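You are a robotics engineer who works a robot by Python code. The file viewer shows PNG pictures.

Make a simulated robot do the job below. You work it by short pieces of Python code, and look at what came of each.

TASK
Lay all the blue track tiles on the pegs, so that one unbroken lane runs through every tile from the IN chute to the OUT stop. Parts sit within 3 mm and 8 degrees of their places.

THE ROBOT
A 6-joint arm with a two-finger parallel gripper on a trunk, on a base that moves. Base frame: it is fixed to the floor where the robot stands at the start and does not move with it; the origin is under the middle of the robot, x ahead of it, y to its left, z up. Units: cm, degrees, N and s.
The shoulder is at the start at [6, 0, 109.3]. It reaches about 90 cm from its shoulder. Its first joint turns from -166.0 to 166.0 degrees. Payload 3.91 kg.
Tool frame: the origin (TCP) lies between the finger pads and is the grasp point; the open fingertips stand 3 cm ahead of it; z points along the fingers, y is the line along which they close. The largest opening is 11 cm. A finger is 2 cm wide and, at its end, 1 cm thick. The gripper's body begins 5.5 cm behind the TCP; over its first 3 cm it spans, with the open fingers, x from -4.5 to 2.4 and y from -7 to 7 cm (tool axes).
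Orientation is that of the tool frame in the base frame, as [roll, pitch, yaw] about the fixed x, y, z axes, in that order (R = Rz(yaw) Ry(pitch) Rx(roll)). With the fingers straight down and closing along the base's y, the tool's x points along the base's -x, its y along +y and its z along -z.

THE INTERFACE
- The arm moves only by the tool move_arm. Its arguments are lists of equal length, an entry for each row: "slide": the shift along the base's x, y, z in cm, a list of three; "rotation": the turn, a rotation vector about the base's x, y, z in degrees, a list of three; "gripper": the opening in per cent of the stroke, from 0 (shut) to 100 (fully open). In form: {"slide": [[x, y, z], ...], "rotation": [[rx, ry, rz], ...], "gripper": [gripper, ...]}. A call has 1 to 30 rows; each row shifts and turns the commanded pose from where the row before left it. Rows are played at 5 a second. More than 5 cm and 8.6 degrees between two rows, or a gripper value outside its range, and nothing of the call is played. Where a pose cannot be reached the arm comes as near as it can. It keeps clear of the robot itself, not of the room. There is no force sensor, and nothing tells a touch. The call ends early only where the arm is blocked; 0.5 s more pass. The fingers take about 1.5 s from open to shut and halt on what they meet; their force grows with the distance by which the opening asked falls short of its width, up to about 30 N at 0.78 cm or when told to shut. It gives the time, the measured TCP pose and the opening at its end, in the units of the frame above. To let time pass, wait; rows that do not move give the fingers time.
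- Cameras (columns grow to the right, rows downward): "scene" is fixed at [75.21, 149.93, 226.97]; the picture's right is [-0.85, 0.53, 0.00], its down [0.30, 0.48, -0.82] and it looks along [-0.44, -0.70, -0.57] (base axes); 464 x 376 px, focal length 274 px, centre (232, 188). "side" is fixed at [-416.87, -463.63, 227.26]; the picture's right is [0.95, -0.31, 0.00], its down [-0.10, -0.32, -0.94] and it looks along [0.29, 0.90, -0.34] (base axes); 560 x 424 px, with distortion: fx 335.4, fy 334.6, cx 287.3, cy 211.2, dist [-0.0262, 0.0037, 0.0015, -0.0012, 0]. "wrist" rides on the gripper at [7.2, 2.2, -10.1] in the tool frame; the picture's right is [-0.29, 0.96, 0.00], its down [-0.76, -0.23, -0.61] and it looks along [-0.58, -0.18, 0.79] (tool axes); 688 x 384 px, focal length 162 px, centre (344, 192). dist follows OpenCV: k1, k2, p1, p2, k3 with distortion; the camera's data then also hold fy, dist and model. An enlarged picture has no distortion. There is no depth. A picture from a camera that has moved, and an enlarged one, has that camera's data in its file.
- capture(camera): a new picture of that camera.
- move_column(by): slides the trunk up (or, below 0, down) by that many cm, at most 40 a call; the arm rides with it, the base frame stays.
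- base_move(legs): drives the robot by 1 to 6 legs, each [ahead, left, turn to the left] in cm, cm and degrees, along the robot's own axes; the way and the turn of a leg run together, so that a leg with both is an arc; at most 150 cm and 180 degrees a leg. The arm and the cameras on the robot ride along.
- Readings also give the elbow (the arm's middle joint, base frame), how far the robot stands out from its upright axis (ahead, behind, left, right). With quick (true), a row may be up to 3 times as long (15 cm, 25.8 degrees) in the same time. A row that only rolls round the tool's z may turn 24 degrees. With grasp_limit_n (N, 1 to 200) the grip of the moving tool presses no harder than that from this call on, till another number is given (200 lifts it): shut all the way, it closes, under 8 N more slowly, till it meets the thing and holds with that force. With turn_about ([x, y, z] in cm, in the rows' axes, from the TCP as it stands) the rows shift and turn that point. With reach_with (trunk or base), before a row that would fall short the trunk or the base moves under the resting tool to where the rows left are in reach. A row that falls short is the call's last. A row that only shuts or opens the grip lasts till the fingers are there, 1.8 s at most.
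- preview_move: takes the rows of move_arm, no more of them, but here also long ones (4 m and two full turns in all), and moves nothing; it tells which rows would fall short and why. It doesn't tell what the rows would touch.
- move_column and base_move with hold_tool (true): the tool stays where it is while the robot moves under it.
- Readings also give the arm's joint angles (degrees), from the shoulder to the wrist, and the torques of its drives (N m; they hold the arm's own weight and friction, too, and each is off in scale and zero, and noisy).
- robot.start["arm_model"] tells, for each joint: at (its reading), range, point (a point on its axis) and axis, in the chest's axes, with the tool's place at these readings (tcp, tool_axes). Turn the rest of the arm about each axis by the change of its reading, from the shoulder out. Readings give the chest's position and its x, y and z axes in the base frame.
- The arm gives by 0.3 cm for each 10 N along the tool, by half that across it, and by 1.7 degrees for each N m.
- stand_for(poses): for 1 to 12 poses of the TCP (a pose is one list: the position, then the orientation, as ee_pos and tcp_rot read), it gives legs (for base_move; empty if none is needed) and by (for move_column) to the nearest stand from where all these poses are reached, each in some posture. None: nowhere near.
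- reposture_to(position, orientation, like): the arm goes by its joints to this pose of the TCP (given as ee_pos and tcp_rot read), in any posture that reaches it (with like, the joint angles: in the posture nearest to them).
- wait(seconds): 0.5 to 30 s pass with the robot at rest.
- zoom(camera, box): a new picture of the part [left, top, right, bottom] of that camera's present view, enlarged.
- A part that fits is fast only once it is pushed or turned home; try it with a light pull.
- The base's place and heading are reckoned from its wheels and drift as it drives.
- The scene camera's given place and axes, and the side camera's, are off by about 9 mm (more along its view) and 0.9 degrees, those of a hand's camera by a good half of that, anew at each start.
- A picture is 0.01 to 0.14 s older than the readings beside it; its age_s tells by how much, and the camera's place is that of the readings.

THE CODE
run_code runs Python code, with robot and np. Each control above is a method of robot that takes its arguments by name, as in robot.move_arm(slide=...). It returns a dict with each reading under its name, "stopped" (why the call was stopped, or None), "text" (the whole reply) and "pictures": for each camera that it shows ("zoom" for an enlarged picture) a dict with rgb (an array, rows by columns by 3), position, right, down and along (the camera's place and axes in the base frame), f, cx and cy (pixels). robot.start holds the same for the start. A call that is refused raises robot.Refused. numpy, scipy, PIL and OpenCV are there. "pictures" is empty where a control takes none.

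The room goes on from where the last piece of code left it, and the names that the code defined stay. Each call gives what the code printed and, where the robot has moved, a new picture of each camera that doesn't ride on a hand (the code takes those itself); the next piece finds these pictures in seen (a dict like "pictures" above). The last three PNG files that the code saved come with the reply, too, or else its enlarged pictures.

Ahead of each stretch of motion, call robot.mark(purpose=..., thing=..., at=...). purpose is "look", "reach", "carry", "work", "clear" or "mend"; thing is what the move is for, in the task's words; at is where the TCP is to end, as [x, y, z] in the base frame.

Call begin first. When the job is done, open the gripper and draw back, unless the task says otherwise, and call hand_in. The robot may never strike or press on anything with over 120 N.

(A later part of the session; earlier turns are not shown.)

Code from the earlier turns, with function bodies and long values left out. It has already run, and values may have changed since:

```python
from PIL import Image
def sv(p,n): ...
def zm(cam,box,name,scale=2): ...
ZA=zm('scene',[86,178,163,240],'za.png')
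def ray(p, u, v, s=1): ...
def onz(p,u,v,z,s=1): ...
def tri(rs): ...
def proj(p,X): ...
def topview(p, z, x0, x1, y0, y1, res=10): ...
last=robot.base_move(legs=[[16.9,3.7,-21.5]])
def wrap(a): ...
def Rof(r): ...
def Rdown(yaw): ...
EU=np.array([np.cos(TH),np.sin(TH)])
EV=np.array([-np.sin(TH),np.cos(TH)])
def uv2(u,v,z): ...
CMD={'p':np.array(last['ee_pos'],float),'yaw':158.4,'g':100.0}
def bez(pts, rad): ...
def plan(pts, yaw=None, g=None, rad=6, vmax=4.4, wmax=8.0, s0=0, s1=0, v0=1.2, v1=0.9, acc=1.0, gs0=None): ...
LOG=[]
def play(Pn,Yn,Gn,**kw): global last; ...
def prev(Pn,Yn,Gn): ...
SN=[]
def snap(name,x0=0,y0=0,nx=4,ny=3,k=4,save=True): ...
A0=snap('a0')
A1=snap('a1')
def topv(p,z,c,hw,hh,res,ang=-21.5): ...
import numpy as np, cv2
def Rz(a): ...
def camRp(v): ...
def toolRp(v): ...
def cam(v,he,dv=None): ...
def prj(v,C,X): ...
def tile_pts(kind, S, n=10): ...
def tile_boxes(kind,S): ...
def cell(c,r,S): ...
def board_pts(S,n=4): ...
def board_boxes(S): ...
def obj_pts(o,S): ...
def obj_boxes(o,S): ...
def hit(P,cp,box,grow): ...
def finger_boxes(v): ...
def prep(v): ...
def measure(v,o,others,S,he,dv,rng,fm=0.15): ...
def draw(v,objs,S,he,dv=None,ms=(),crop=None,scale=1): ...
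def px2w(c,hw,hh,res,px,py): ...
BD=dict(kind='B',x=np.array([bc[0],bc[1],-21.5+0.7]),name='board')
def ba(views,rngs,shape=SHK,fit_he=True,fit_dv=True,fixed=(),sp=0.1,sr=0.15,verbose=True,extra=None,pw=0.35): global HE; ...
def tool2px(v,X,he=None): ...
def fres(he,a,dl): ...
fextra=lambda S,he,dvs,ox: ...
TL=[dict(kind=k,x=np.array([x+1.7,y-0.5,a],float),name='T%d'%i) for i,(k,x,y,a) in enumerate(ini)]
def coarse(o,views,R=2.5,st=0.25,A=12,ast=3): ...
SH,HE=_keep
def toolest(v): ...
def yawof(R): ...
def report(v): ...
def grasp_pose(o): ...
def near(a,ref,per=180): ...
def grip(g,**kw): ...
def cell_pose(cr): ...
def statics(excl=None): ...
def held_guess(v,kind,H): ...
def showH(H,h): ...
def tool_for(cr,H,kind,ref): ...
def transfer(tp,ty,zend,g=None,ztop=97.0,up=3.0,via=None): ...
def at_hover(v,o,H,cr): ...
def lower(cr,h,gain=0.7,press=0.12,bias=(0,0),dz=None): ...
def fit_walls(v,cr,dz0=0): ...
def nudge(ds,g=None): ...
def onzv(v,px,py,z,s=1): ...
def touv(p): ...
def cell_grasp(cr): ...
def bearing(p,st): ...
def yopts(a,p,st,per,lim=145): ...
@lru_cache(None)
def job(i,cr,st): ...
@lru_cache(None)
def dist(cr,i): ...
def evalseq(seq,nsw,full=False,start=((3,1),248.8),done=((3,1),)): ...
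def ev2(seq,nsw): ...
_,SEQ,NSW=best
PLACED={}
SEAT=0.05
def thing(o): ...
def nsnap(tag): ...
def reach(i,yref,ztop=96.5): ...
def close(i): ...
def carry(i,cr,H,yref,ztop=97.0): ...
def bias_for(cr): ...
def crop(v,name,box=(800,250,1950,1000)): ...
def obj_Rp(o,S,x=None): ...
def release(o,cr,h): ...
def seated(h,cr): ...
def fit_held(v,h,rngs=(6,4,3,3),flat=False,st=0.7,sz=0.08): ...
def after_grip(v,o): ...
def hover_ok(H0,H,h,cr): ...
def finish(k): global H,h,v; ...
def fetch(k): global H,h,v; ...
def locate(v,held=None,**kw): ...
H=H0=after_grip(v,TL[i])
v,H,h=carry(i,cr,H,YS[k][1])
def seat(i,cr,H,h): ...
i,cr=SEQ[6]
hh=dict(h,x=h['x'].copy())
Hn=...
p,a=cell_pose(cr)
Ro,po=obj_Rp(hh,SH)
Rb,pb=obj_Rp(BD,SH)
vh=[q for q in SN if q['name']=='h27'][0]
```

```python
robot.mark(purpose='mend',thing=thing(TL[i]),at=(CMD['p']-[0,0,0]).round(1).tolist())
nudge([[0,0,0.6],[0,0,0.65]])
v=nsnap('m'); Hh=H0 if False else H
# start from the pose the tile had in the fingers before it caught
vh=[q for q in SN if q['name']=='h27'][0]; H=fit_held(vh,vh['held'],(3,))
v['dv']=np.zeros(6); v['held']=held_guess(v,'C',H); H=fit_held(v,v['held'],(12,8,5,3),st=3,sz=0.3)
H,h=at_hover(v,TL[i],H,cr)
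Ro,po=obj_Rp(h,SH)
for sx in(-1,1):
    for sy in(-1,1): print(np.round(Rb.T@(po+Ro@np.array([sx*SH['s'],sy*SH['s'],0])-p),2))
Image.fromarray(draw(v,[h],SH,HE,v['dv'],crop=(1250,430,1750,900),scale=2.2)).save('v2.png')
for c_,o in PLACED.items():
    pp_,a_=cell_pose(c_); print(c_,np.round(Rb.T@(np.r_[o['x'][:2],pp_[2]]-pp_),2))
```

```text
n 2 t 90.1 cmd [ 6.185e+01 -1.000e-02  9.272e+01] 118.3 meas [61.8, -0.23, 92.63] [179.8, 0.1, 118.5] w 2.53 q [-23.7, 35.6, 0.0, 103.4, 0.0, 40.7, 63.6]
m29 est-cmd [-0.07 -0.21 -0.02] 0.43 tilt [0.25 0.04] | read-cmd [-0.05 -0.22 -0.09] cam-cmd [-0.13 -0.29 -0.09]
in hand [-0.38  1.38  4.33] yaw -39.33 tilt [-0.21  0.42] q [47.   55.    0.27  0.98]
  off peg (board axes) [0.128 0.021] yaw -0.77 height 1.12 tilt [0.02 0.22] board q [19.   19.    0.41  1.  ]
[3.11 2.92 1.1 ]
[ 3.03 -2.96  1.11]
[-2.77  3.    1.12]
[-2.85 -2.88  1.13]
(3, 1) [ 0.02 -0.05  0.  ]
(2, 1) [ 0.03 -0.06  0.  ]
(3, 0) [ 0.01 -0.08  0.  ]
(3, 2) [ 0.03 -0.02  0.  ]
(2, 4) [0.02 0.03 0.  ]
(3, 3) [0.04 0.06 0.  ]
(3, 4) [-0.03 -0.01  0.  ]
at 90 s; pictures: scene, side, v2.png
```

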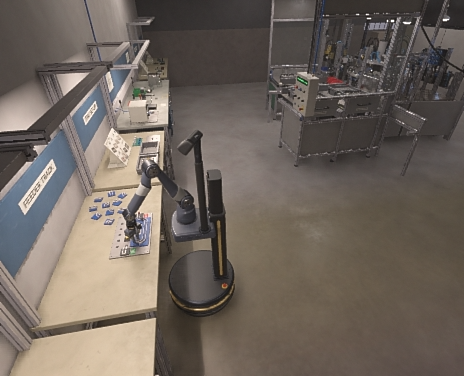

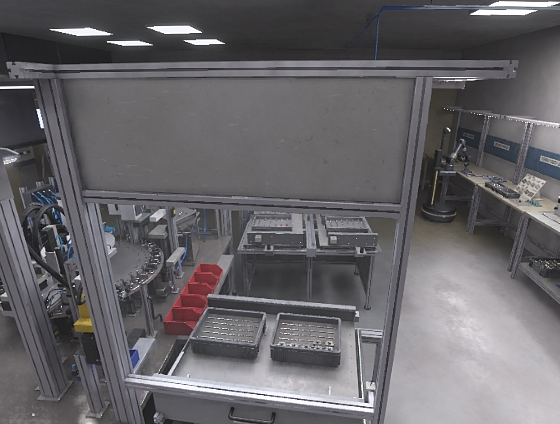

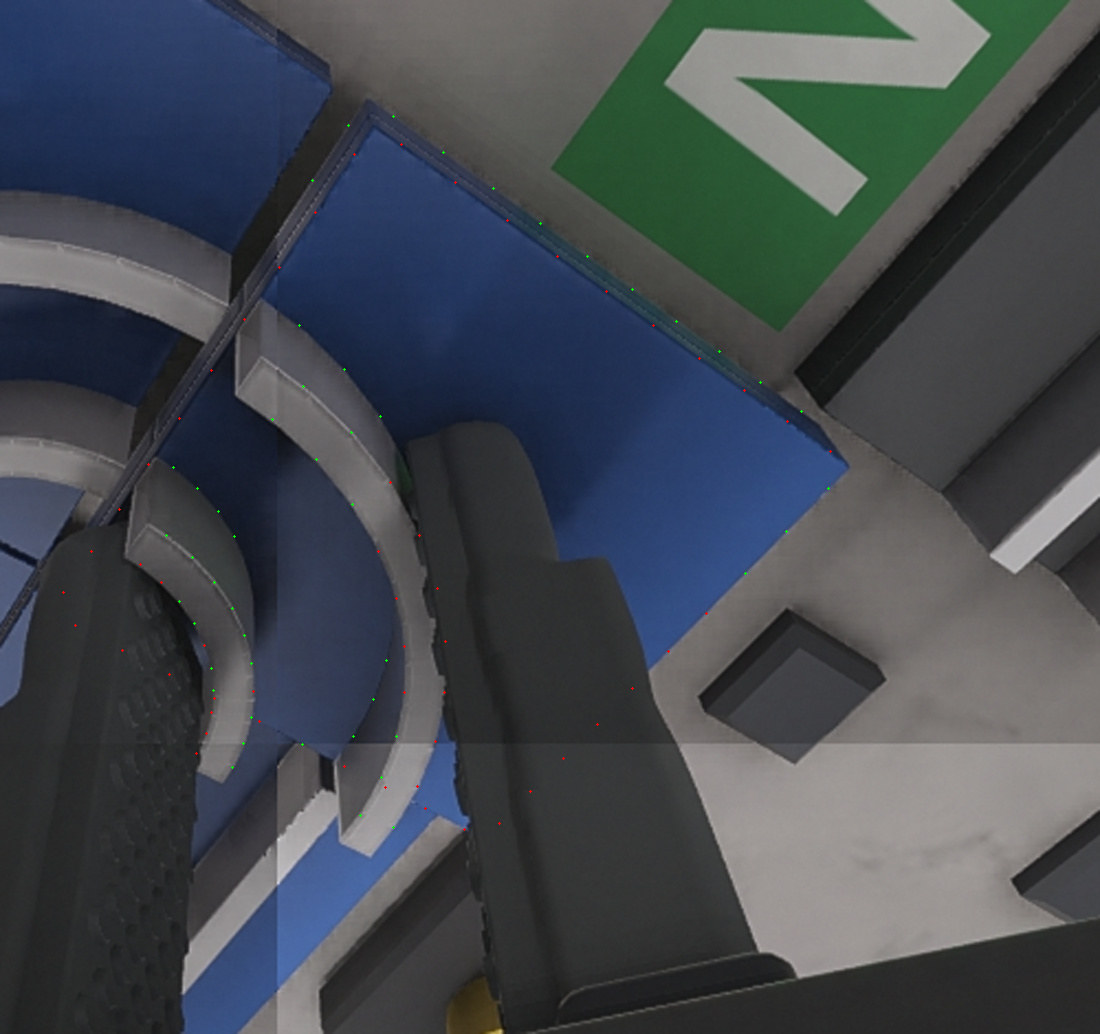

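```python
p,a=cell_pose(cr); ey=near(h['x'][2]-a,0)
e=np.r_[h['x'][:2]-p[:2]-Rb[:2,:2]@[0.0,0.01],0]
R,pt=toolest(v); arm=np.r_[h['x'][:2]-pt[:2],0]; e+=Rz(-ey*0.9)@arm-arm
dz=h['x'][3]-p[2]+0.08
P0=CMD['p']; Pn=np.array([P0,P0-e,P0-e-[0,0,dz*0.45],P0-e-[0,0,dz*0.8],P0-e-[0,0,dz]])
play(Pn,np.array([CMD['yaw']]+[CMD['yaw']-ey*0.9]*4),np.array([CMD['g']]*5))
v=nsnap('s'); H,h=at_hover(v,TL[i],H,cr); crop(v,'v1.png'); assert seated(h,cr)
v=release(TL[i],cr,h); crop(v,'v1.png')
```

```text
n 4 t 91.0 cmd [6.174e+01 1.000e-02 9.152e+01] 119.0 meas [61.61, -0.19, 91.47] [179.8, 0.3, 119.2] w 2.53 q [-23.8, 37.1, 0.0, 104.0, -0.2, 38.6, 63.4]
s30 est-cmd [-0.1  -0.22  0.13] 0.22 tilt [ 0.23 -0.11] | read-cmd [-0.13 -0.2  -0.05] cam-cmd [-0.12 -0.19  0.09]
in hand [-0.39  1.38  4.32] yaw -39.27 tilt [-0.17  0.4 ] q [42.   53.    0.21  0.98]
  off peg (board axes) [-0.015 -0.022] yaw -0.34 height 0.08 tilt [-0.16  0.21] board q [8.   8.   1.01 0.5 ]
n 1 t 91.6 cmd [6.174e+01 1.000e-02 9.152e+01] 119.0 meas [61.7, -0.13, 91.52] [-180.0, -0.1, 119.0] w 3.72 q [-23.8, 37.2, 0.0, 103.8, 0.1, 39.0, 63.0]
RELEASED (2, 0) off [-0.058 -0.018] yaw -0.56 height 0.06 tilt [-0.15  0.2 ] [64.   73.    0.22  0.94]
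at 92 s; pictures: scene, side, v1.png
```

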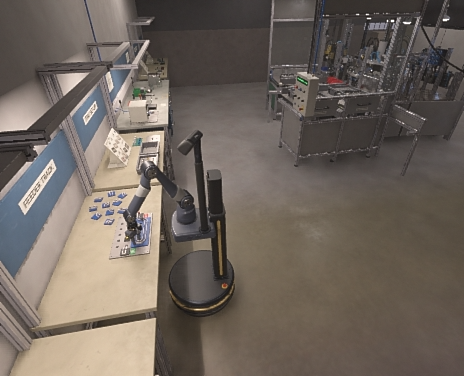

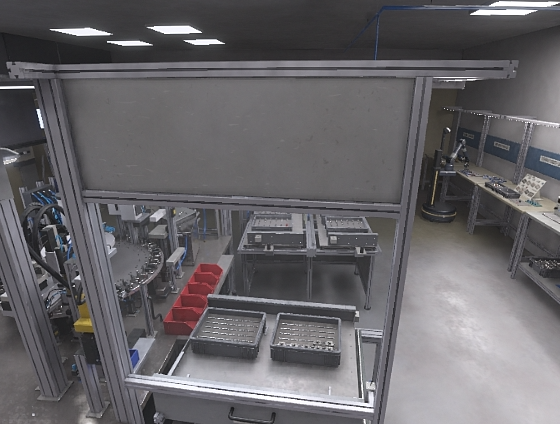

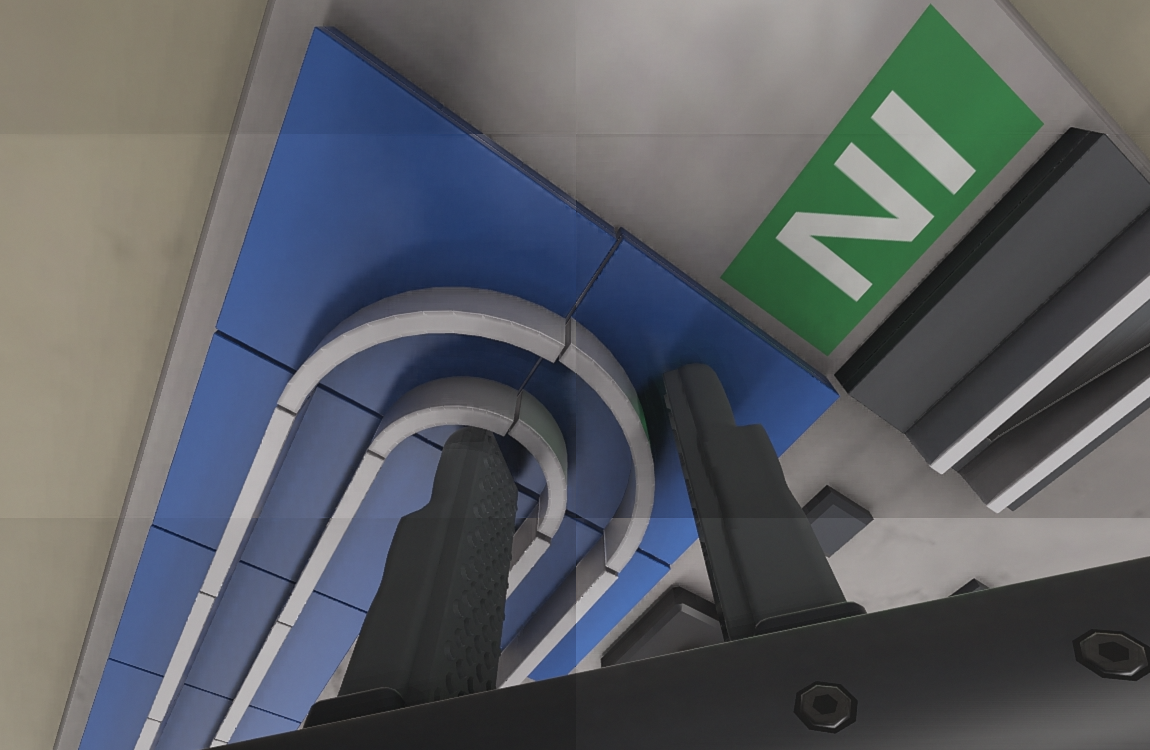

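```python
SD={q['name']:q for q in SN}
ims=[]
for n in('a4','h11','h19'):
    ims.append(cv2.resize(SD[n]['rgb'],None,fx=0.5,fy=0.5,interpolation=cv2.INTER_AREA))
Image.fromarray((255*(np.vstack(ims)/255)**0.7).astype(np.uint8)).save('v.png')
print([ (n,touv(cam(SD[n],HE,SD[n]['dv'])[1]).round(1)) for n in('a4','h11','h19')],last['chest position'],last['robot x, y, heading'])
```

```text
[('a4', array([50.8, 10. ])), ('h11', array([54.5, 18.1])), ('h19', array([54.5, 12.2]))] [17.6, 0.5, 109.36] [17.69, 0.82, -21.5]
at 92 s; pictures: v.png
```

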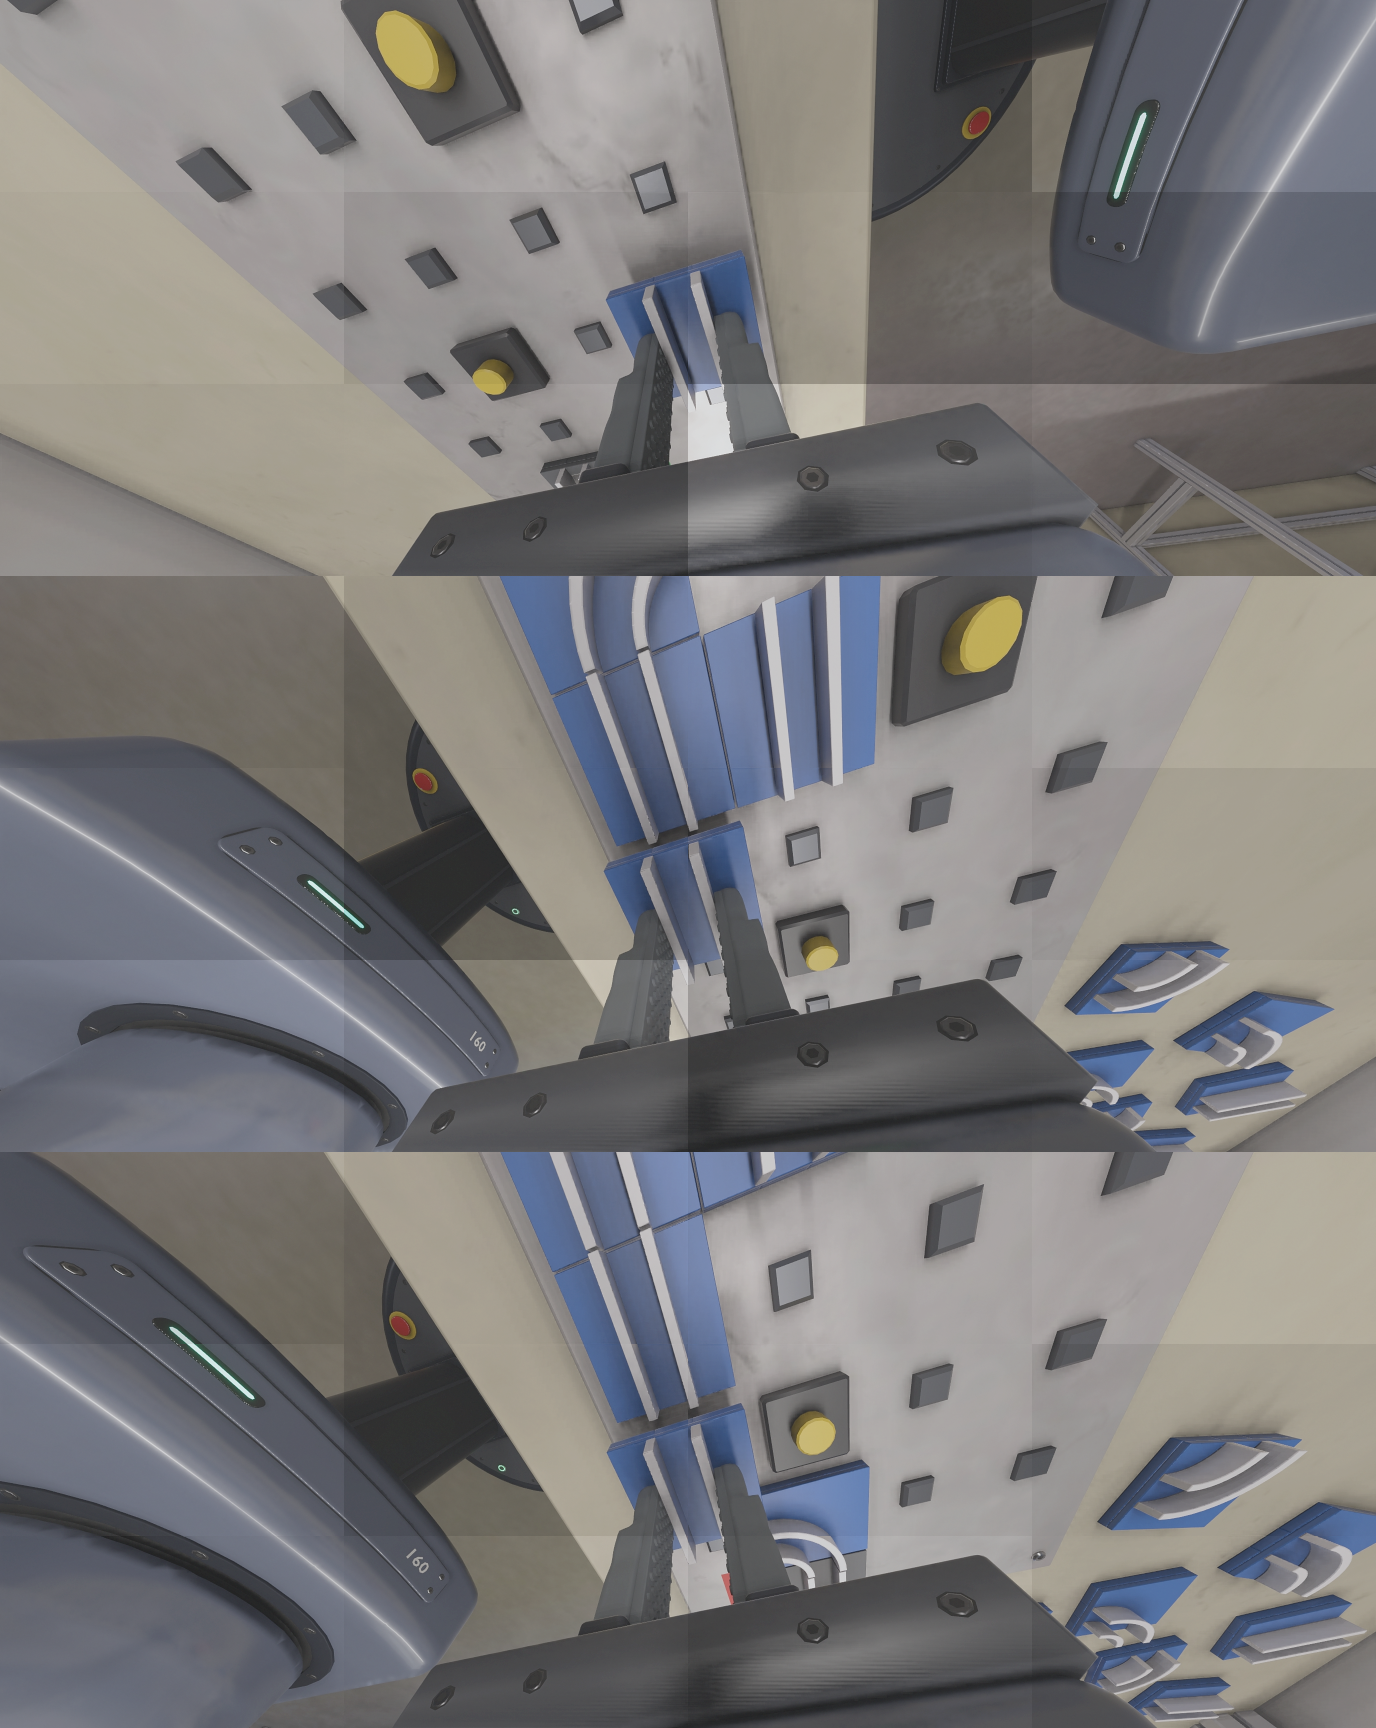

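```python
def rayv(v,px,py,s=1):
    R,p=cam(v,HE,v.get('dv')); d=R@np.array([(px/s-v['cx'])/v['f'],(py/s-v['cy'])/v['f'],1]); return p,d/np.linalg.norm(d)
def t3(a,b,c):
    rs=[rayv(SD[n],q[0],q[1]-o,0.5) for n,q,o in(('a4',a,0),('h11',b,576),('h19',c,1152)) if q]
    x,e=tri(rs); print(touv(x).round(1),round(x[2],1),np.round(e,2))
t3((1144,113),(364,927),(254,1398)); t3((1116,197),(308,881),(170,1327)); t3((1119,247),(247,849),(73,1268)); t3((1090,240),(275,841),(122,1270)); t3(None,(494,1051),(441,1577))
print('centre',touv(np.array(last['chest position'])).round(2), touv(np.array(last['robot x, y, heading'])).round(2))
for q in((1080,120),(1060,190),(1115,0)):
    for z in(84.5,86): print(q,z,touv(onzv(SD['a4'],*q,z,0.5)).round(1))
for q in((330,1395),(400,1480),(440,1535)):
    for z in(84.5,86): print(q,z,touv(onzv(SD['h19'],q[0],q[1]-1152,z,0.5)).round(1))
```

```text
[34.1 14.1] 88.3 [0.01 0.01 0.01]
[33.8 17.1] 88.3 [0.04 0.02 0.02]
[33.4 19.2] 88.9 [0.03 0.03 0.01]
[33.5 19.1] 87.7 [0.04 0.03 0.01]
[33.2  1.6] 87.5 [0.02 0.02]
centre [16.19  6.92] [16.16  7.25]
(1080, 120) 84.5 [32.9 14.5]
(1080, 120) 86 [34.3 14.2]
(1060, 190) 84.5 [32.8 17.6]
(1060, 190) 86 [34.1 17. ]
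(1115, 0) 84.5 [33.1 10.6]
(1115, 0) 86 [34.4 10.5]
(330, 1395) 84.5 [33.7 13.5]
(330, 1395) 86 [35.2 13.4]
(400, 1480) 84.5 [33.2  8. ]
(400, 1480) 86 [34.8  8.3]
(440, 1535) 84.5 [32.4  3.4]
(440, 1535) 86 [34.1  4.1]
at 92 s; pictures: none, as the robot has not moved
```

```python
p0=CMD['p']; tgt=np.r_[p0[:2]+2*EU-4*EV,100.5]
robot.mark(purpose='clear',thing='curved blue track tile',at=tgt.round(1).tolist())
play(*plan([np.r_[p0[:2],99],tgt],yaw=152,rad=[(5,4)],s0=2.0))
vb=nsnap('b'); locate(vb); report(vb)
gp,gy=grasp_pose(TL[11]); robot.mark(purpose='reach',thing='curved blue track tile',at=gp.round(1).tolist())
pose0=np.array(last['robot x, y, heading']); ee0=np.array(last['ee_pos'])
last=robot.base_move(legs=[[6.6,-28.5,0]]); print(last['text'])
pose1=np.array(last['robot x, y, heading'])
dth=pose1[2]-pose0[2]
CMD['p']=np.r_[pose1[:2]+Rz(dth)[:2,:2]@(CMD['p'][:2]-pose0[:2]),CMD['p'][2]]; CMD['yaw']+=dth; print(CMD)
vc=nsnap('c'); Image.fromarray(draw(vc,[BD]+TL,SH,HE,scale=0.7)).save('v.png')
```

```text
n 6 t 93.2 cmd [ 62.13  -4.45 100.5 ] 152.0 meas [62.0, -4.56, 100.49] [179.8, 0.0, 152.2] w 3.72 q [-17.1, 26.3, 0.0, 99.6, 0.3, 54.0, 23.3]
b32 est-cmd [-0.14 -0.17  0.06] 0.31 tilt [0.13 0.29] | read-cmd [-0.13 -0.11 -0.01] cam-cmd [-0.05 -0.24  0.05]
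clock: 95.3
ee_pos: [57.69, -33.21, 100.55]
tcp_rot: [179.9, 0.0, 151.9]
width: 3.72
joint angles: [-17.2, 26.3, 0.0, 99.6, 0.2, 54.0, 23.6]
joint torques: [-0.05, -11.31, 0.4, -4.53, -0.03, -0.05, 0.28]
elbow: [32.45, -31.27, 143.01]
trunk travel left (down, up): [-53.3, 5.7]
robot x, y, heading: [13.24, -28.15, -21.3]
stands out: [48.5, 29.6, 29.6, 29.6]
chest position: [13.38, -28.1, 109.16]
chest axes: [[0.9301, -0.3673, -0.0005], [0.3673, 0.9301, -0.001], [0.0008, 0.0007, 1.0]]
{'p': array([ 57.69796979, -33.26219971, 100.5       ]), 'yaw': np.float64(152.2), 'g': 34.0}
at 95 s; pictures: scene, side, v.png
```

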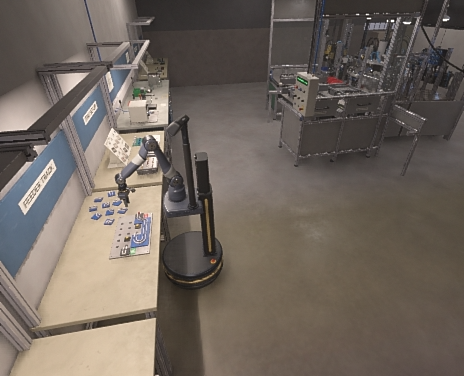

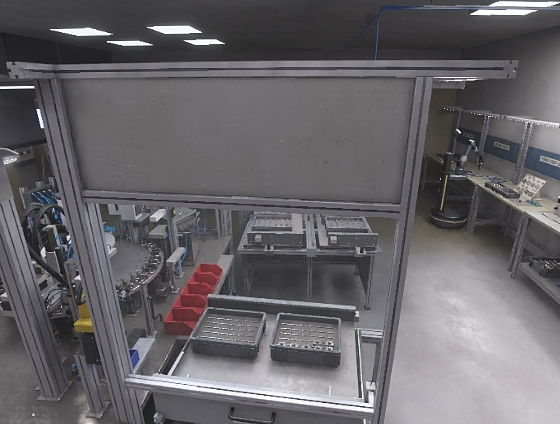

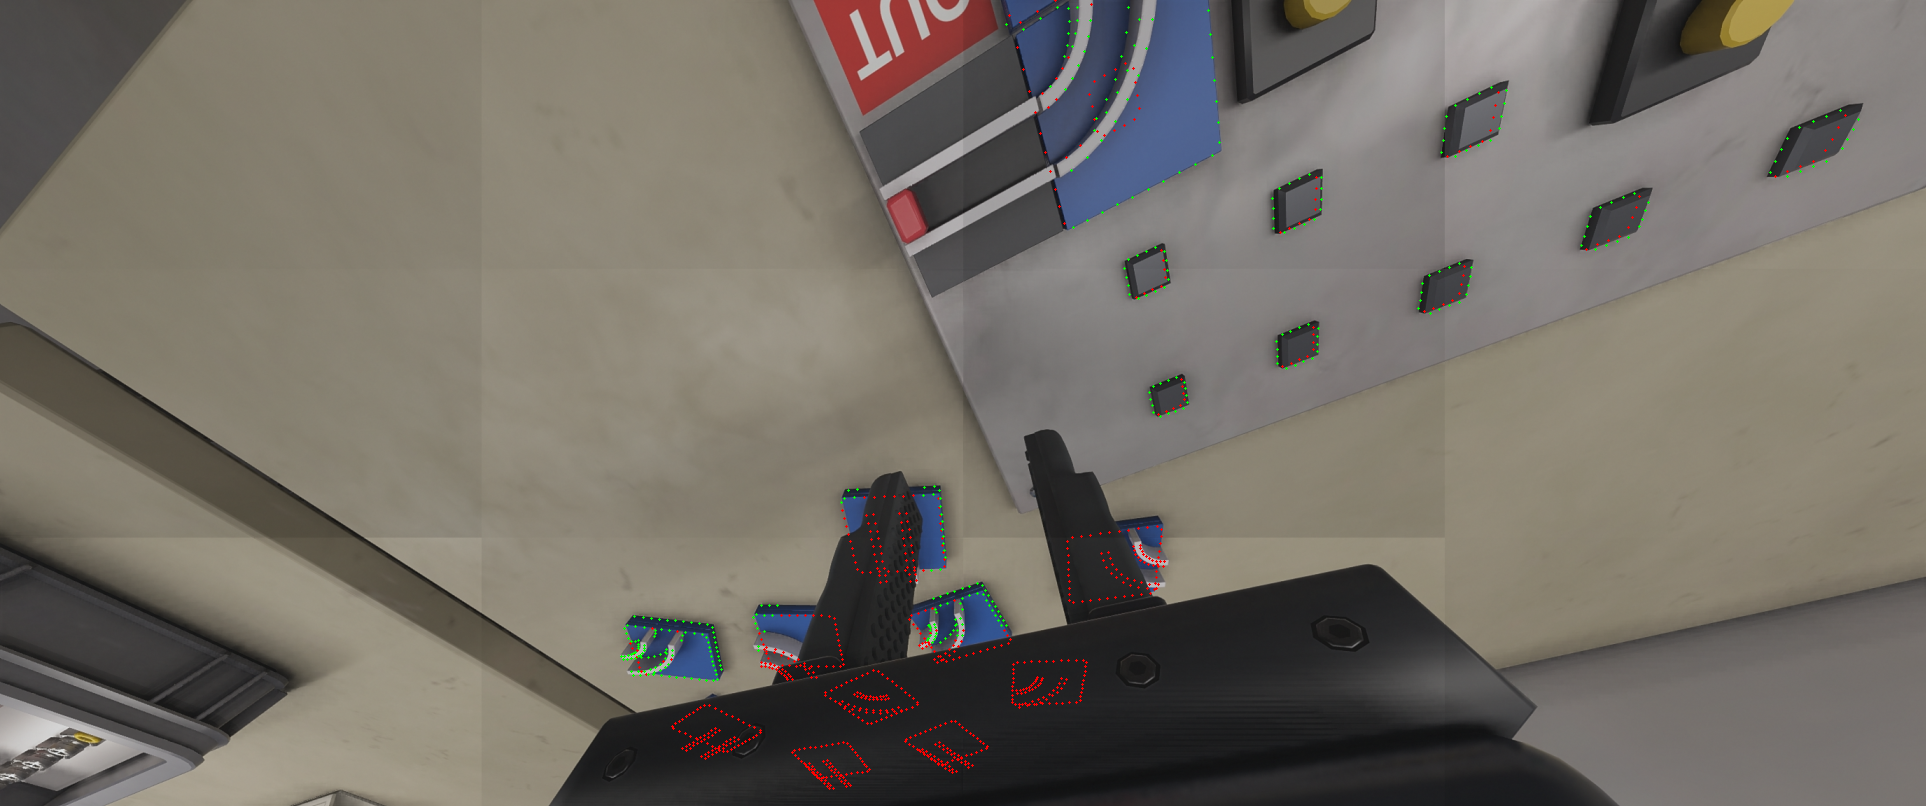

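```python
vc['sr']=0.3
locate(vc,rngs=(16,10,5,3),sp=0.5); report(vc); print('dv',vc['dv'].round(2))
REM=[8,9,10,11,12,13,14,15,16,17]
vs=[SD[n] for n in('a0','a1','h11','h19','g14','g18','g22','g26','h15','h23')]+[vc]
for q in vs:
    q['objs']=[TL[j] for j in REM]; q['occ']=[BD]+([q['held']] if q.get('held') else [])
old={j:TL[j]['x'].copy() for j in REM}
ba(vs,[12,7,4,3],shape=[],fit_he=False,fit_dv=False,verbose=2)
for j in REM: print(j,np.round(TL[j]['x'],2),np.round(TL[j]['x']-old[j],2))
Image.fromarray(draw(vc,[TL[j] for j in REM],SH,HE,vc['dv'],crop=(850,650,1750,1020),scale=1.8)).save('v.png')
q=SD['h19']; Image.fromarray(draw(q,[TL[j] for j in REM],SH,HE,q['dv'],crop=(2050,500,2752,1152),scale=1.6)).save('v2.png')
```

```text
c33 est-cmd [-0.09  0.06  0.05] -0.24 tilt [0.02 0.19] | read-cmd [-0.01  0.05  0.05] cam-cmd [-0.05  0.14 -0.02]
dv [-0.03 -0.08  0.07  0.05 -0.03 -0.08]
a0 T8 S [ 61.55 -43.36 -42.74] 105 105 med 0.13 in 0.91
a0 T10 C [ 70.66 -46.68 159.7 ] 75 76 med 0.24 in 1.00
a0 T11 C [  62.9   -56.3  -136.33] 93 97 med 0.18 in 1.00
a0 T12 C [ 56.61 -64.63 124.6 ] 10 10 med 0.17 in 1.00
a0 T14 C [ 71.4  -58.34  78.95] 11 11 med 0.26 in 1.00
a1 T8 S [ 61.55 -43.36 -42.74] 111 111 med 0.22 in 0.96
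a1 T9 C [ 73.54 -35.13  54.15] 103 104 med 0.25 in 1.00
a1 T10 C [ 70.66 -46.68 159.7 ] 100 100 med 0.25 in 1.00
a1 T11 C [  62.9   -56.3  -136.33] 96 96 med 0.30 in 1.00
a1 T12 C [ 56.61 -64.63 124.6 ] 98 98 med 0.21 in 0.98
a1 T13 C [ 80.76 -46.98 132.61] 6 6 med 0.20 in 1.00
a1 T14 C [ 71.4  -58.34  78.95] 97 97 med 0.24 in 1.00
a1 T15 S [ 81.17 -59.24 -10.14] 85 86 med 0.22 in 1.00
a1 T16 S [ 75.17 -69.71 -29.49] 96 97 med 0.25 in 1.00
a1 T17 S [ 64.15 -72.33 -96.02] 112 112 med 0.20 in 0.99
h11 T9 C [ 73.54 -35.13  54.15] 102 102 med 0.39 in 0.95
h11 T10 C [ 70.66 -46.68 159.7 ] 40 40 med 0.43 in 0.95
h11 T13 C [ 80.76 -46.98 132.61] 88 88 med 0.38 in 0.92
h11 T14 C [ 71.4  -58.34  78.95] 22 22 med 0.51 in 0.95
h11 T15 S [ 81.17 -59.24 -10.14] 94 94 med 0.30 in 1.00
h11 T16 S [ 75.17 -69.71 -29.49] 26 26 med 0.47 in 1.00
h19 T9 C [ 73.54 -35.13  54.15] 102 102 med 0.34 in 0.93
h19 T10 C [ 70.66 -46.68 159.7 ] 97 97 med 0.18 in 0.97
h19 T13 C [ 80.76 -46.98 132.61] 78 82 med 0.29 in 0.95
h19 T14 C [ 71.4  -58.34  78.95] 72 72 med 0.35 in 0.90
h19 T15 S [ 81.17 -59.24 -10.14] 95 95 med 0.23 in 1.00
h19 T16 S [ 75.17 -69.71 -29.49] 91 91 med 0.19 in 1.00
g14 T11 C [  62.9   -56.3  -136.33] 77 78 med 0.38 in 0.91
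g14 T12 C [ 56.61 -64.63 124.6 ] 87 87 med 0.42 in 0.87
g14 T14 C [ 71.4  -58.34  78.95] 10 10 med 0.56 in 0.70
g14 T16 S [ 75.17 -69.71 -29.49] 65 65 med 0.61 in 0.66
g14 T17 S [ 64.15 -72.33 -96.02] 42 42 med 0.24 in 0.98
g18 T8 S [ 61.55 -43.36 -42.74] 64 64 med 0.16 in 0.97
g18 T9 C [ 73.54 -35.13  54.15] 74 75 med 0.31 in 0.78
g18 T10 C [ 70.66 -46.68 159.7 ] 9 9 med 0.31 in 1.00
g18 T13 C [ 80.76 -46.98 132.61] 13 14 med 0.27 in 1.00
g22 T12 C [ 56.61 -64.63 124.6 ] 63 63 med 0.46 in 0.89
g26 T11 C [  62.9   -56.3  -136.33] 85 86 med 0.40 in 0.87
g26 T12 C [ 56.61 -64.63 124.6 ] 34 34 med 0.37 in 0.97
g26 T14 C [ 71.4  -58.34  78.95] 19 19 med 0.08 in 0.95
g26 T16 S [ 75.17 -69.71 -29.49] 96 96 med 0.35 in 0.91
c33 T8 S [ 61.55 -43.36 -42.74] 19 19 med 0.56 in 0.89
c33 T10 C [ 70.66 -46.68 159.7 ] 56 56 med 0.15 in 1.00
c33 T11 C [  62.9   -56.3  -136.33] 18 18 med 0.40 in 1.00
c33 T12 C [ 56.61 -64.63 124.6 ] 100 100 med 0.15 in 1.00
8 [ 61.55 -43.36 -42.74] [-0. -0. -0.]
9 [ 73.54 -35.13  54.15] [ 0.01  0.   -0.1 ]
10 [ 70.66 -46.68 159.7 ] [ 0.   -0.    0.03]
11 [  62.9   -56.3  -136.33] [-0.01 -0.    0.25]
12 [ 56.61 -64.63 124.6 ] [-0.    0.   -0.18]
13 [ 80.76 -46.98 132.61] [ 0.21 -0.68 -5.39]
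14 [ 71.4  -58.34  78.95] [-0.    0.   -0.06]
15 [ 81.17 -59.24 -10.14] [ 0.    0.02 -0.09]
16 [ 75.17 -69.71 -29.49] [0.01 0.03 0.11]
17 [ 64.15 -72.33 -96.02] [-0.   -0.01  0.05]
at 95 s; pictures: v.png, v2.png
```

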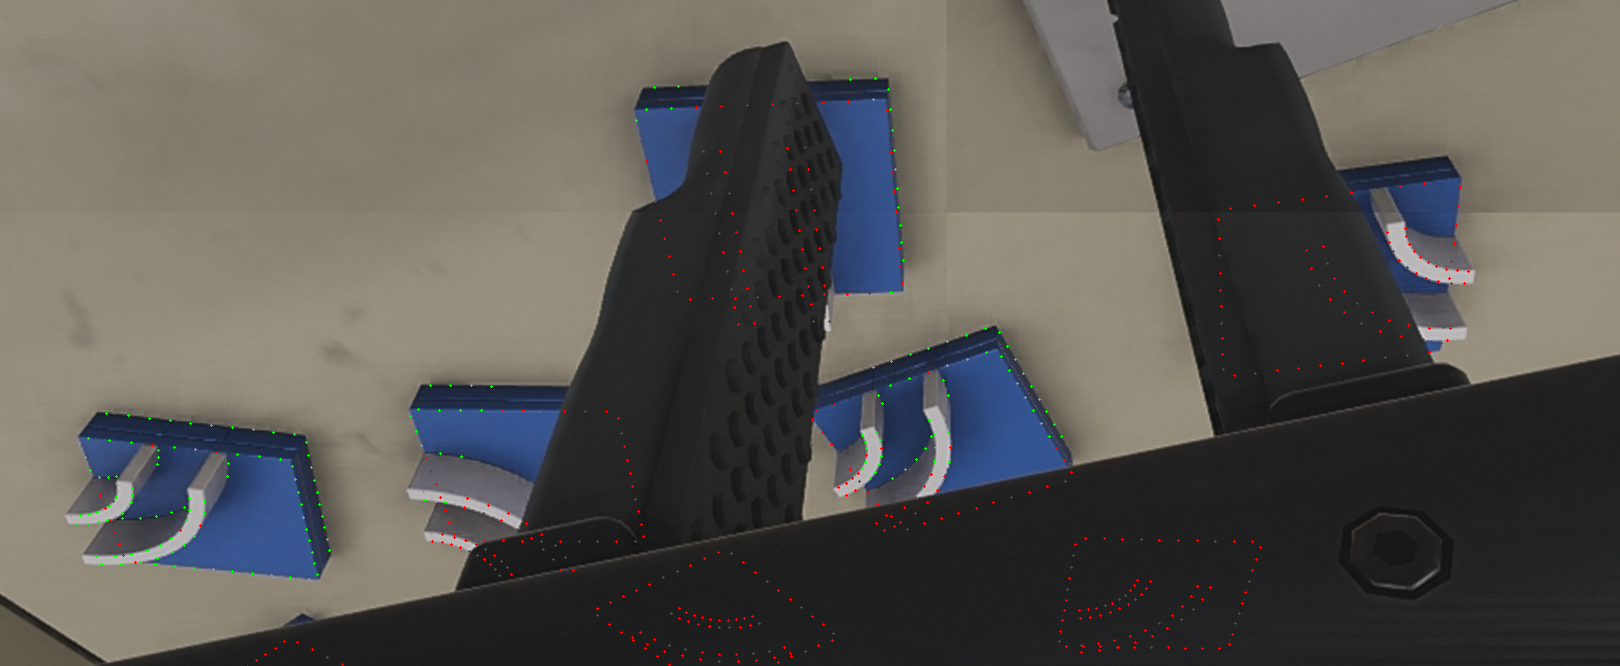

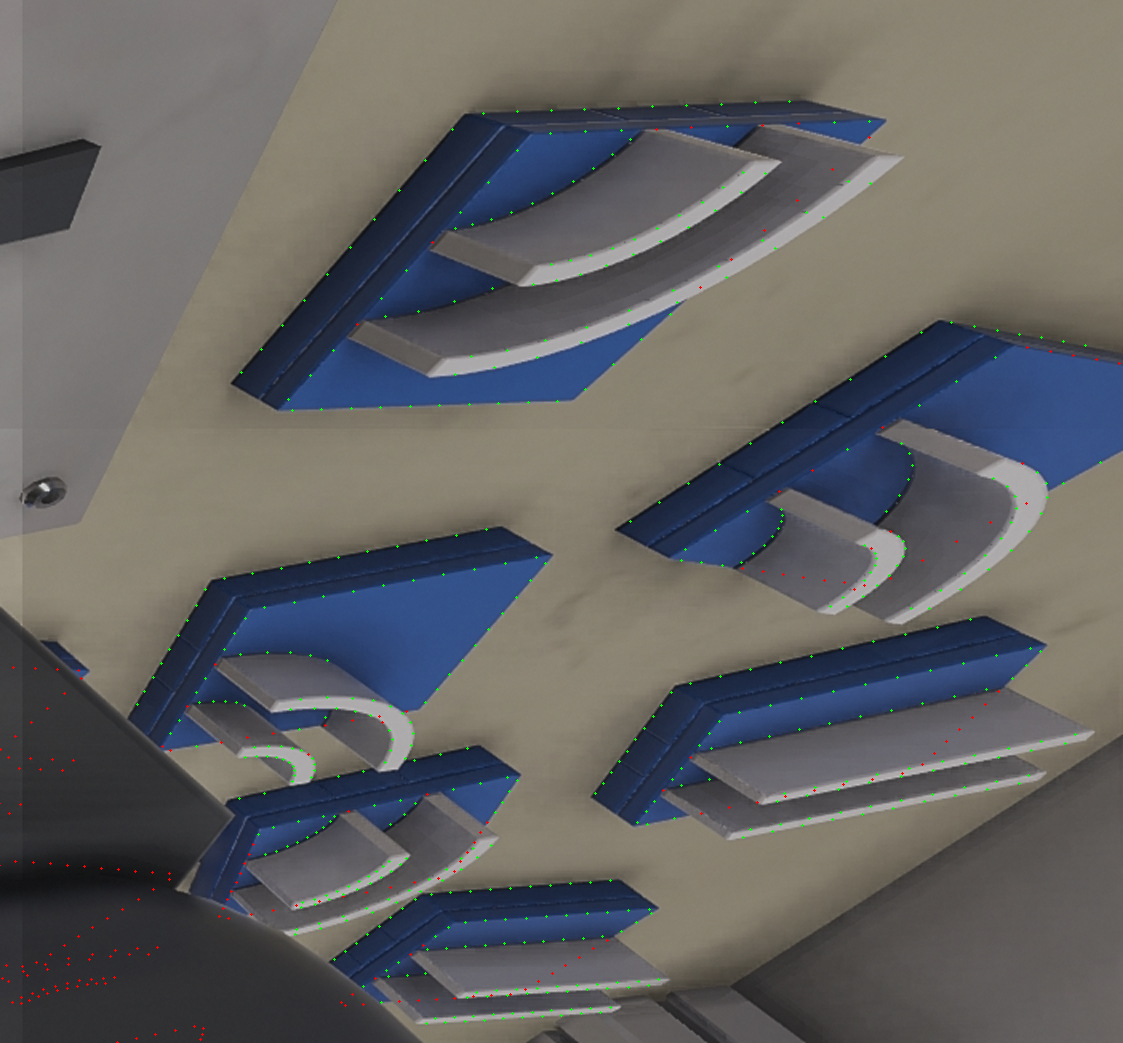

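```python
print('back edge',touv(onzv(A0,2000,888,SH['zt'],2576/2752)).round(1),touv(onzv(SD['h19'],2050+735/1.6,500+985/1.6,SH['zt'])).round(1))
for q in((668,990),(713,987),(598,1020),(560,1025),(535,1035)): print('post',touv(onzv(SD['h19'],2050+q[0]/1.6,500+q[1]/1.6,SH['zt'])).round(1))
for q in((345,719),(318,728),(388,729),(275,722),(232,722)): print('post a1',touv(onzv(A1,*q,SH['zt'],1800/2752)).round(1))
for q in((65,215),(76,195),(0,224)): print('post scene',touv(onz(ZA,*q,86.3,2)+[2,-1.3,0]).round(1))
CMD['yaw']-=0.3; OFF=np.array([-0.06,0.05,-0.03])
sh=np.array(last['chest position'][:2])+6.05*EU; print('shoulder',touv(sh).round(1))
for j in REM:
    gp,gy=grasp_pose(TL[j]); 
    r=robot.preview_move(slide=[(gp+[0,0,6.7]-CMD['p']).tolist(),[0,0,-6.7]],rotation=[[0,0,0]]*2,gripper=[34,34])['text']
    print(j,round(np.linalg.norm(gp[:2]-sh),1),r[:80])
Image.fromarray(cv2.resize(SD['g14']['rgb'],None,fx=0.6,fy=0.6,interpolation=cv2.INTER_AREA)).save('v.png')
```

```text
back edge [107.4  26.9] [107.7 -45.1]
post [105.6 -44.8]
post [107.1 -45.1]
post [104.7 -47.1]
post [103.5 -47.2]
post [103.1 -48. ]
post a1 [103.1 -47.7]
post a1 [105.5 -52.7]
post a1 [105.5 -44.3]
post a1 [104.1 -56.7]
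post a1 [104.3 -61.8]
post scene [103.2 -45.5]
post scene [103. -48.]
post scene [107.6 -45.2]
shoulder [ 28.8 -21.2]
8 44.5 every row is in reach
9 54.4 every row is in reach
10 53.2 every row is in reach
11 51.7 every row is in reach
12 49.7 every row is in reach
13 62.6 every row is in reach
14 58.2 every row is in reach
15 68.6 every row is in reach
16 68.6 every row is in reach
17 61.7 every row is in reach
at 95 s; pictures: scene, side, v.png
```

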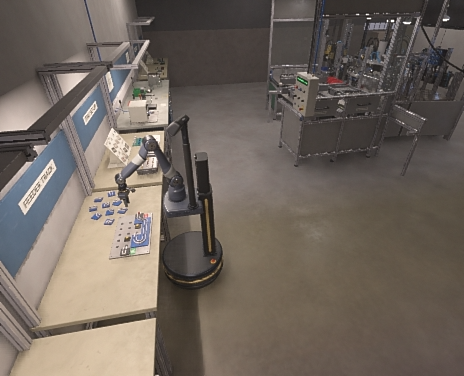

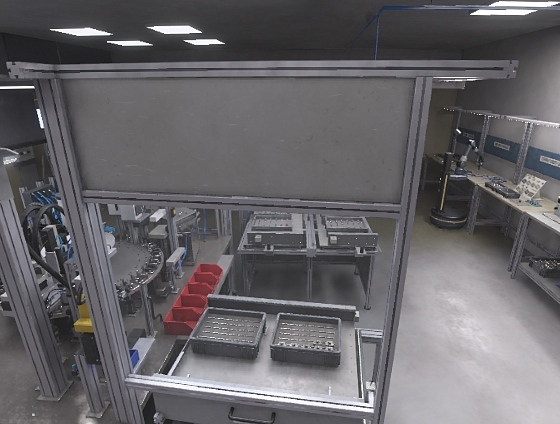

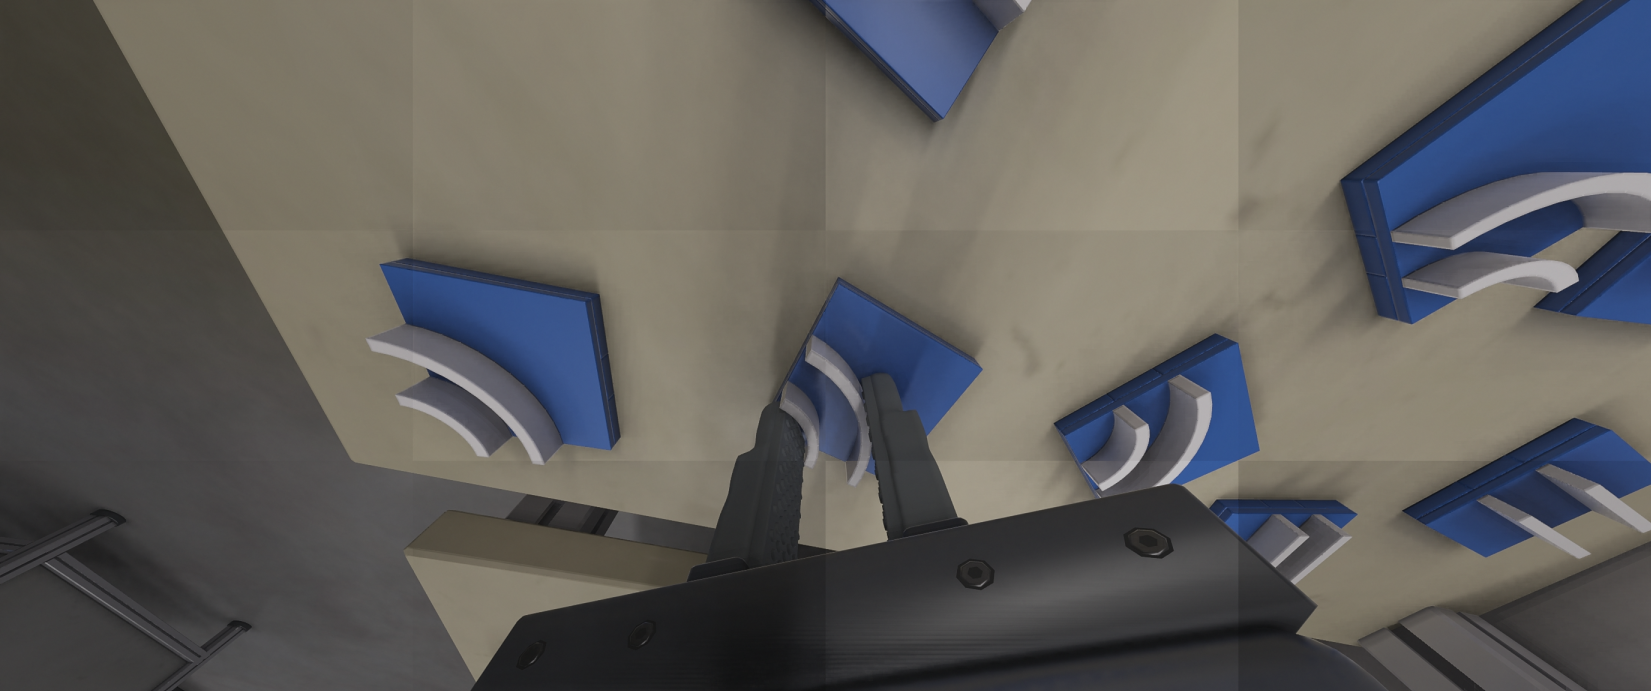

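```python
SEQ[10],SEQ[11]=(16,(1,3)),(17,(0,3))
def bias_for(cr):
    Rb,pb=obj_Rp(BD,SH); c0=cell(*cr,SH)[:2]; ns=[]
    for q in list(PLACED)+[(1,-1),(2,5)]:
        if max(abs(q[0]-cr[0]),abs(q[1]-cr[1]))==1:
            ns.append(((Rb[:2,:2].T@(PLACED[q]['x'][:2]-pb[:2])) if q in PLACED else cell(*q,SH)[:2])-c0)
    best=(-9,None)
    for bx in np.arange(-.12,.121,.01):
        for by in np.arange(-.12,.121,.01):
            cl=[np.max(np.abs(n-[bx,by]))-2*SH['s'] for n in ns]
            sc=-sum(np.exp(-(c/0.06)**2)*(1 if c>0 else 5) for c in cl)-0.3*(bx*bx+by*by)
            if sc>best[0]: best=(sc,np.array([bx,by]),min(cl) if cl else 1)
    print('  bias',best[1].round(2),'least gap',round(best[2],2)); return best[1]
COMP=np.array([-0.01,0.02])
_gp=grasp_pose
def grasp_pose(o):
    gp,gy=_gp(o)
    if o.get('name') in('T15','T16') and not o.get('on'):
        a=np.radians(o['x'][2]); gp=gp-0.8*np.array([np.cos(a),np.sin(a),0])+[0,0,0.04]
    return gp,gy
def reach(i,yref,ztop=96.5):
    o=TL[i]; gp,gy=grasp_pose(o); gy=near(gy,yref)
    robot.mark(purpose='reach',thing=thing(o),at=gp.round(1).tolist())
    tgt=gp-[0,0,0.02]-OFF
    if CMD['p'][2]>ztop: pl=plan([np.r_[tgt[:2],97.5],tgt],yaw=gy,g=34,rad=[(12,4)],s1=3.7)
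    else: pl=transfer(tgt,gy,tgt[2],ztop=ztop,up=2.0,g=34)
    r=prev(*pl) if len(pl[0])<=31 else 'every row is in reach'
    assert r.startswith('every row'),r
    play(*pl)
fetch(7); finish(7)
```

```text
--- 7 11 (1, 4)
n 10 t 98.3 cmd [ 62.92 -57.73  90.32] 178.7 meas [63.11, -57.76, 90.4] [-179.9, -0.2, 178.5] w 3.72 q [10.1, 52.5, 0.0, 75.0, -0.2, 52.5, -30.1]
n 1 t 99.5 cmd [ 62.92 -57.73  90.32] 178.7 meas [63.06, -57.82, 90.34] [179.6, -0.3, 178.6] w 2.59 q [10.3, 52.7, 0.0, 74.7, 0.2, 52.9, -30.5]
g34 est-cmd [0.01 0.02 0.1 ] -0.12 tilt [-0.19  0.27] | read-cmd [ 0.14 -0.09  0.02] cam-cmd [ 0.07 -0.02  0.17]
in hand [0.02 1.4  4.29] yaw -44.9 tilt [0.17 0.26] q [47.   61.    0.16  1.  ]
  tile moved [ 0.03  0.02 -0.22] z 0.02
n 18 t 104.1 cmd [ 61.34 -23.87  94.6 ] -66.1 meas [61.32, -23.91, 94.63] [179.6, 0.1, -65.9] w 2.57 q [-30.1, 37.8, 0.0, 94.1, 0.0, 48.4, -105.4]
h35 est-cmd [-0.09  0.03  0.12] 0.0 tilt [-0.4 -0.1] | read-cmd [-0.02 -0.04  0.03] cam-cmd [-0.05  0.01  0.03]
in hand [0.03 1.41 4.3 ] yaw -44.87 tilt [0.27 0.19] q [51.   58.    0.27  0.94]
  off peg (board axes) [-0.046 -0.056] yaw -0.04 height 3.17 tilt [0.22 0.33] board q [65.   66.    0.13  1.  ]
  bias [ 0.07 -0.  ] least gap 0.17
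n 5 t 105.3 cmd [ 61.4  -23.82  91.35] -66.0 meas [61.37, -23.84, 91.55] [179.6, 0.1, -65.9] w 2.57 q [-30.2, 41.7, 0.0, 94.5, 0.0, 44.0, -105.3]
s36 est-cmd [-0.06  0.01  0.3 ] -0.03 tilt [-0.48 -0.08] | read-cmd [-0.03 -0.02  0.2 ] cam-cmd [ 0.01 -0.    0.18]
in hand [0.02 1.4  4.32] yaw -44.93 tilt [0.35 0.26] q [49.   55.    0.27  0.94]
  off peg (board axes) [0.016 0.024] yaw 0.02 height 0.08 tilt [0.34 0.39] board q [59.  59.   0.1  1. ]
n 1 t 105.9 cmd [ 61.4  -23.82  91.35] -66.0 meas [61.42, -23.95, 91.32] [179.5, 0.1, -66.1] w 3.73 q [-30.2, 42.0, 0.0, 94.4, 0.0, 43.9, -105.3]
RELEASED (1, 4) off [0.011 0.017] yaw 0.12 height 0.06 tilt [0.32 0.32] [64.   70.    0.28  0.94]
at 106 s; pictures: scene, side, v2.png, v1.png
```

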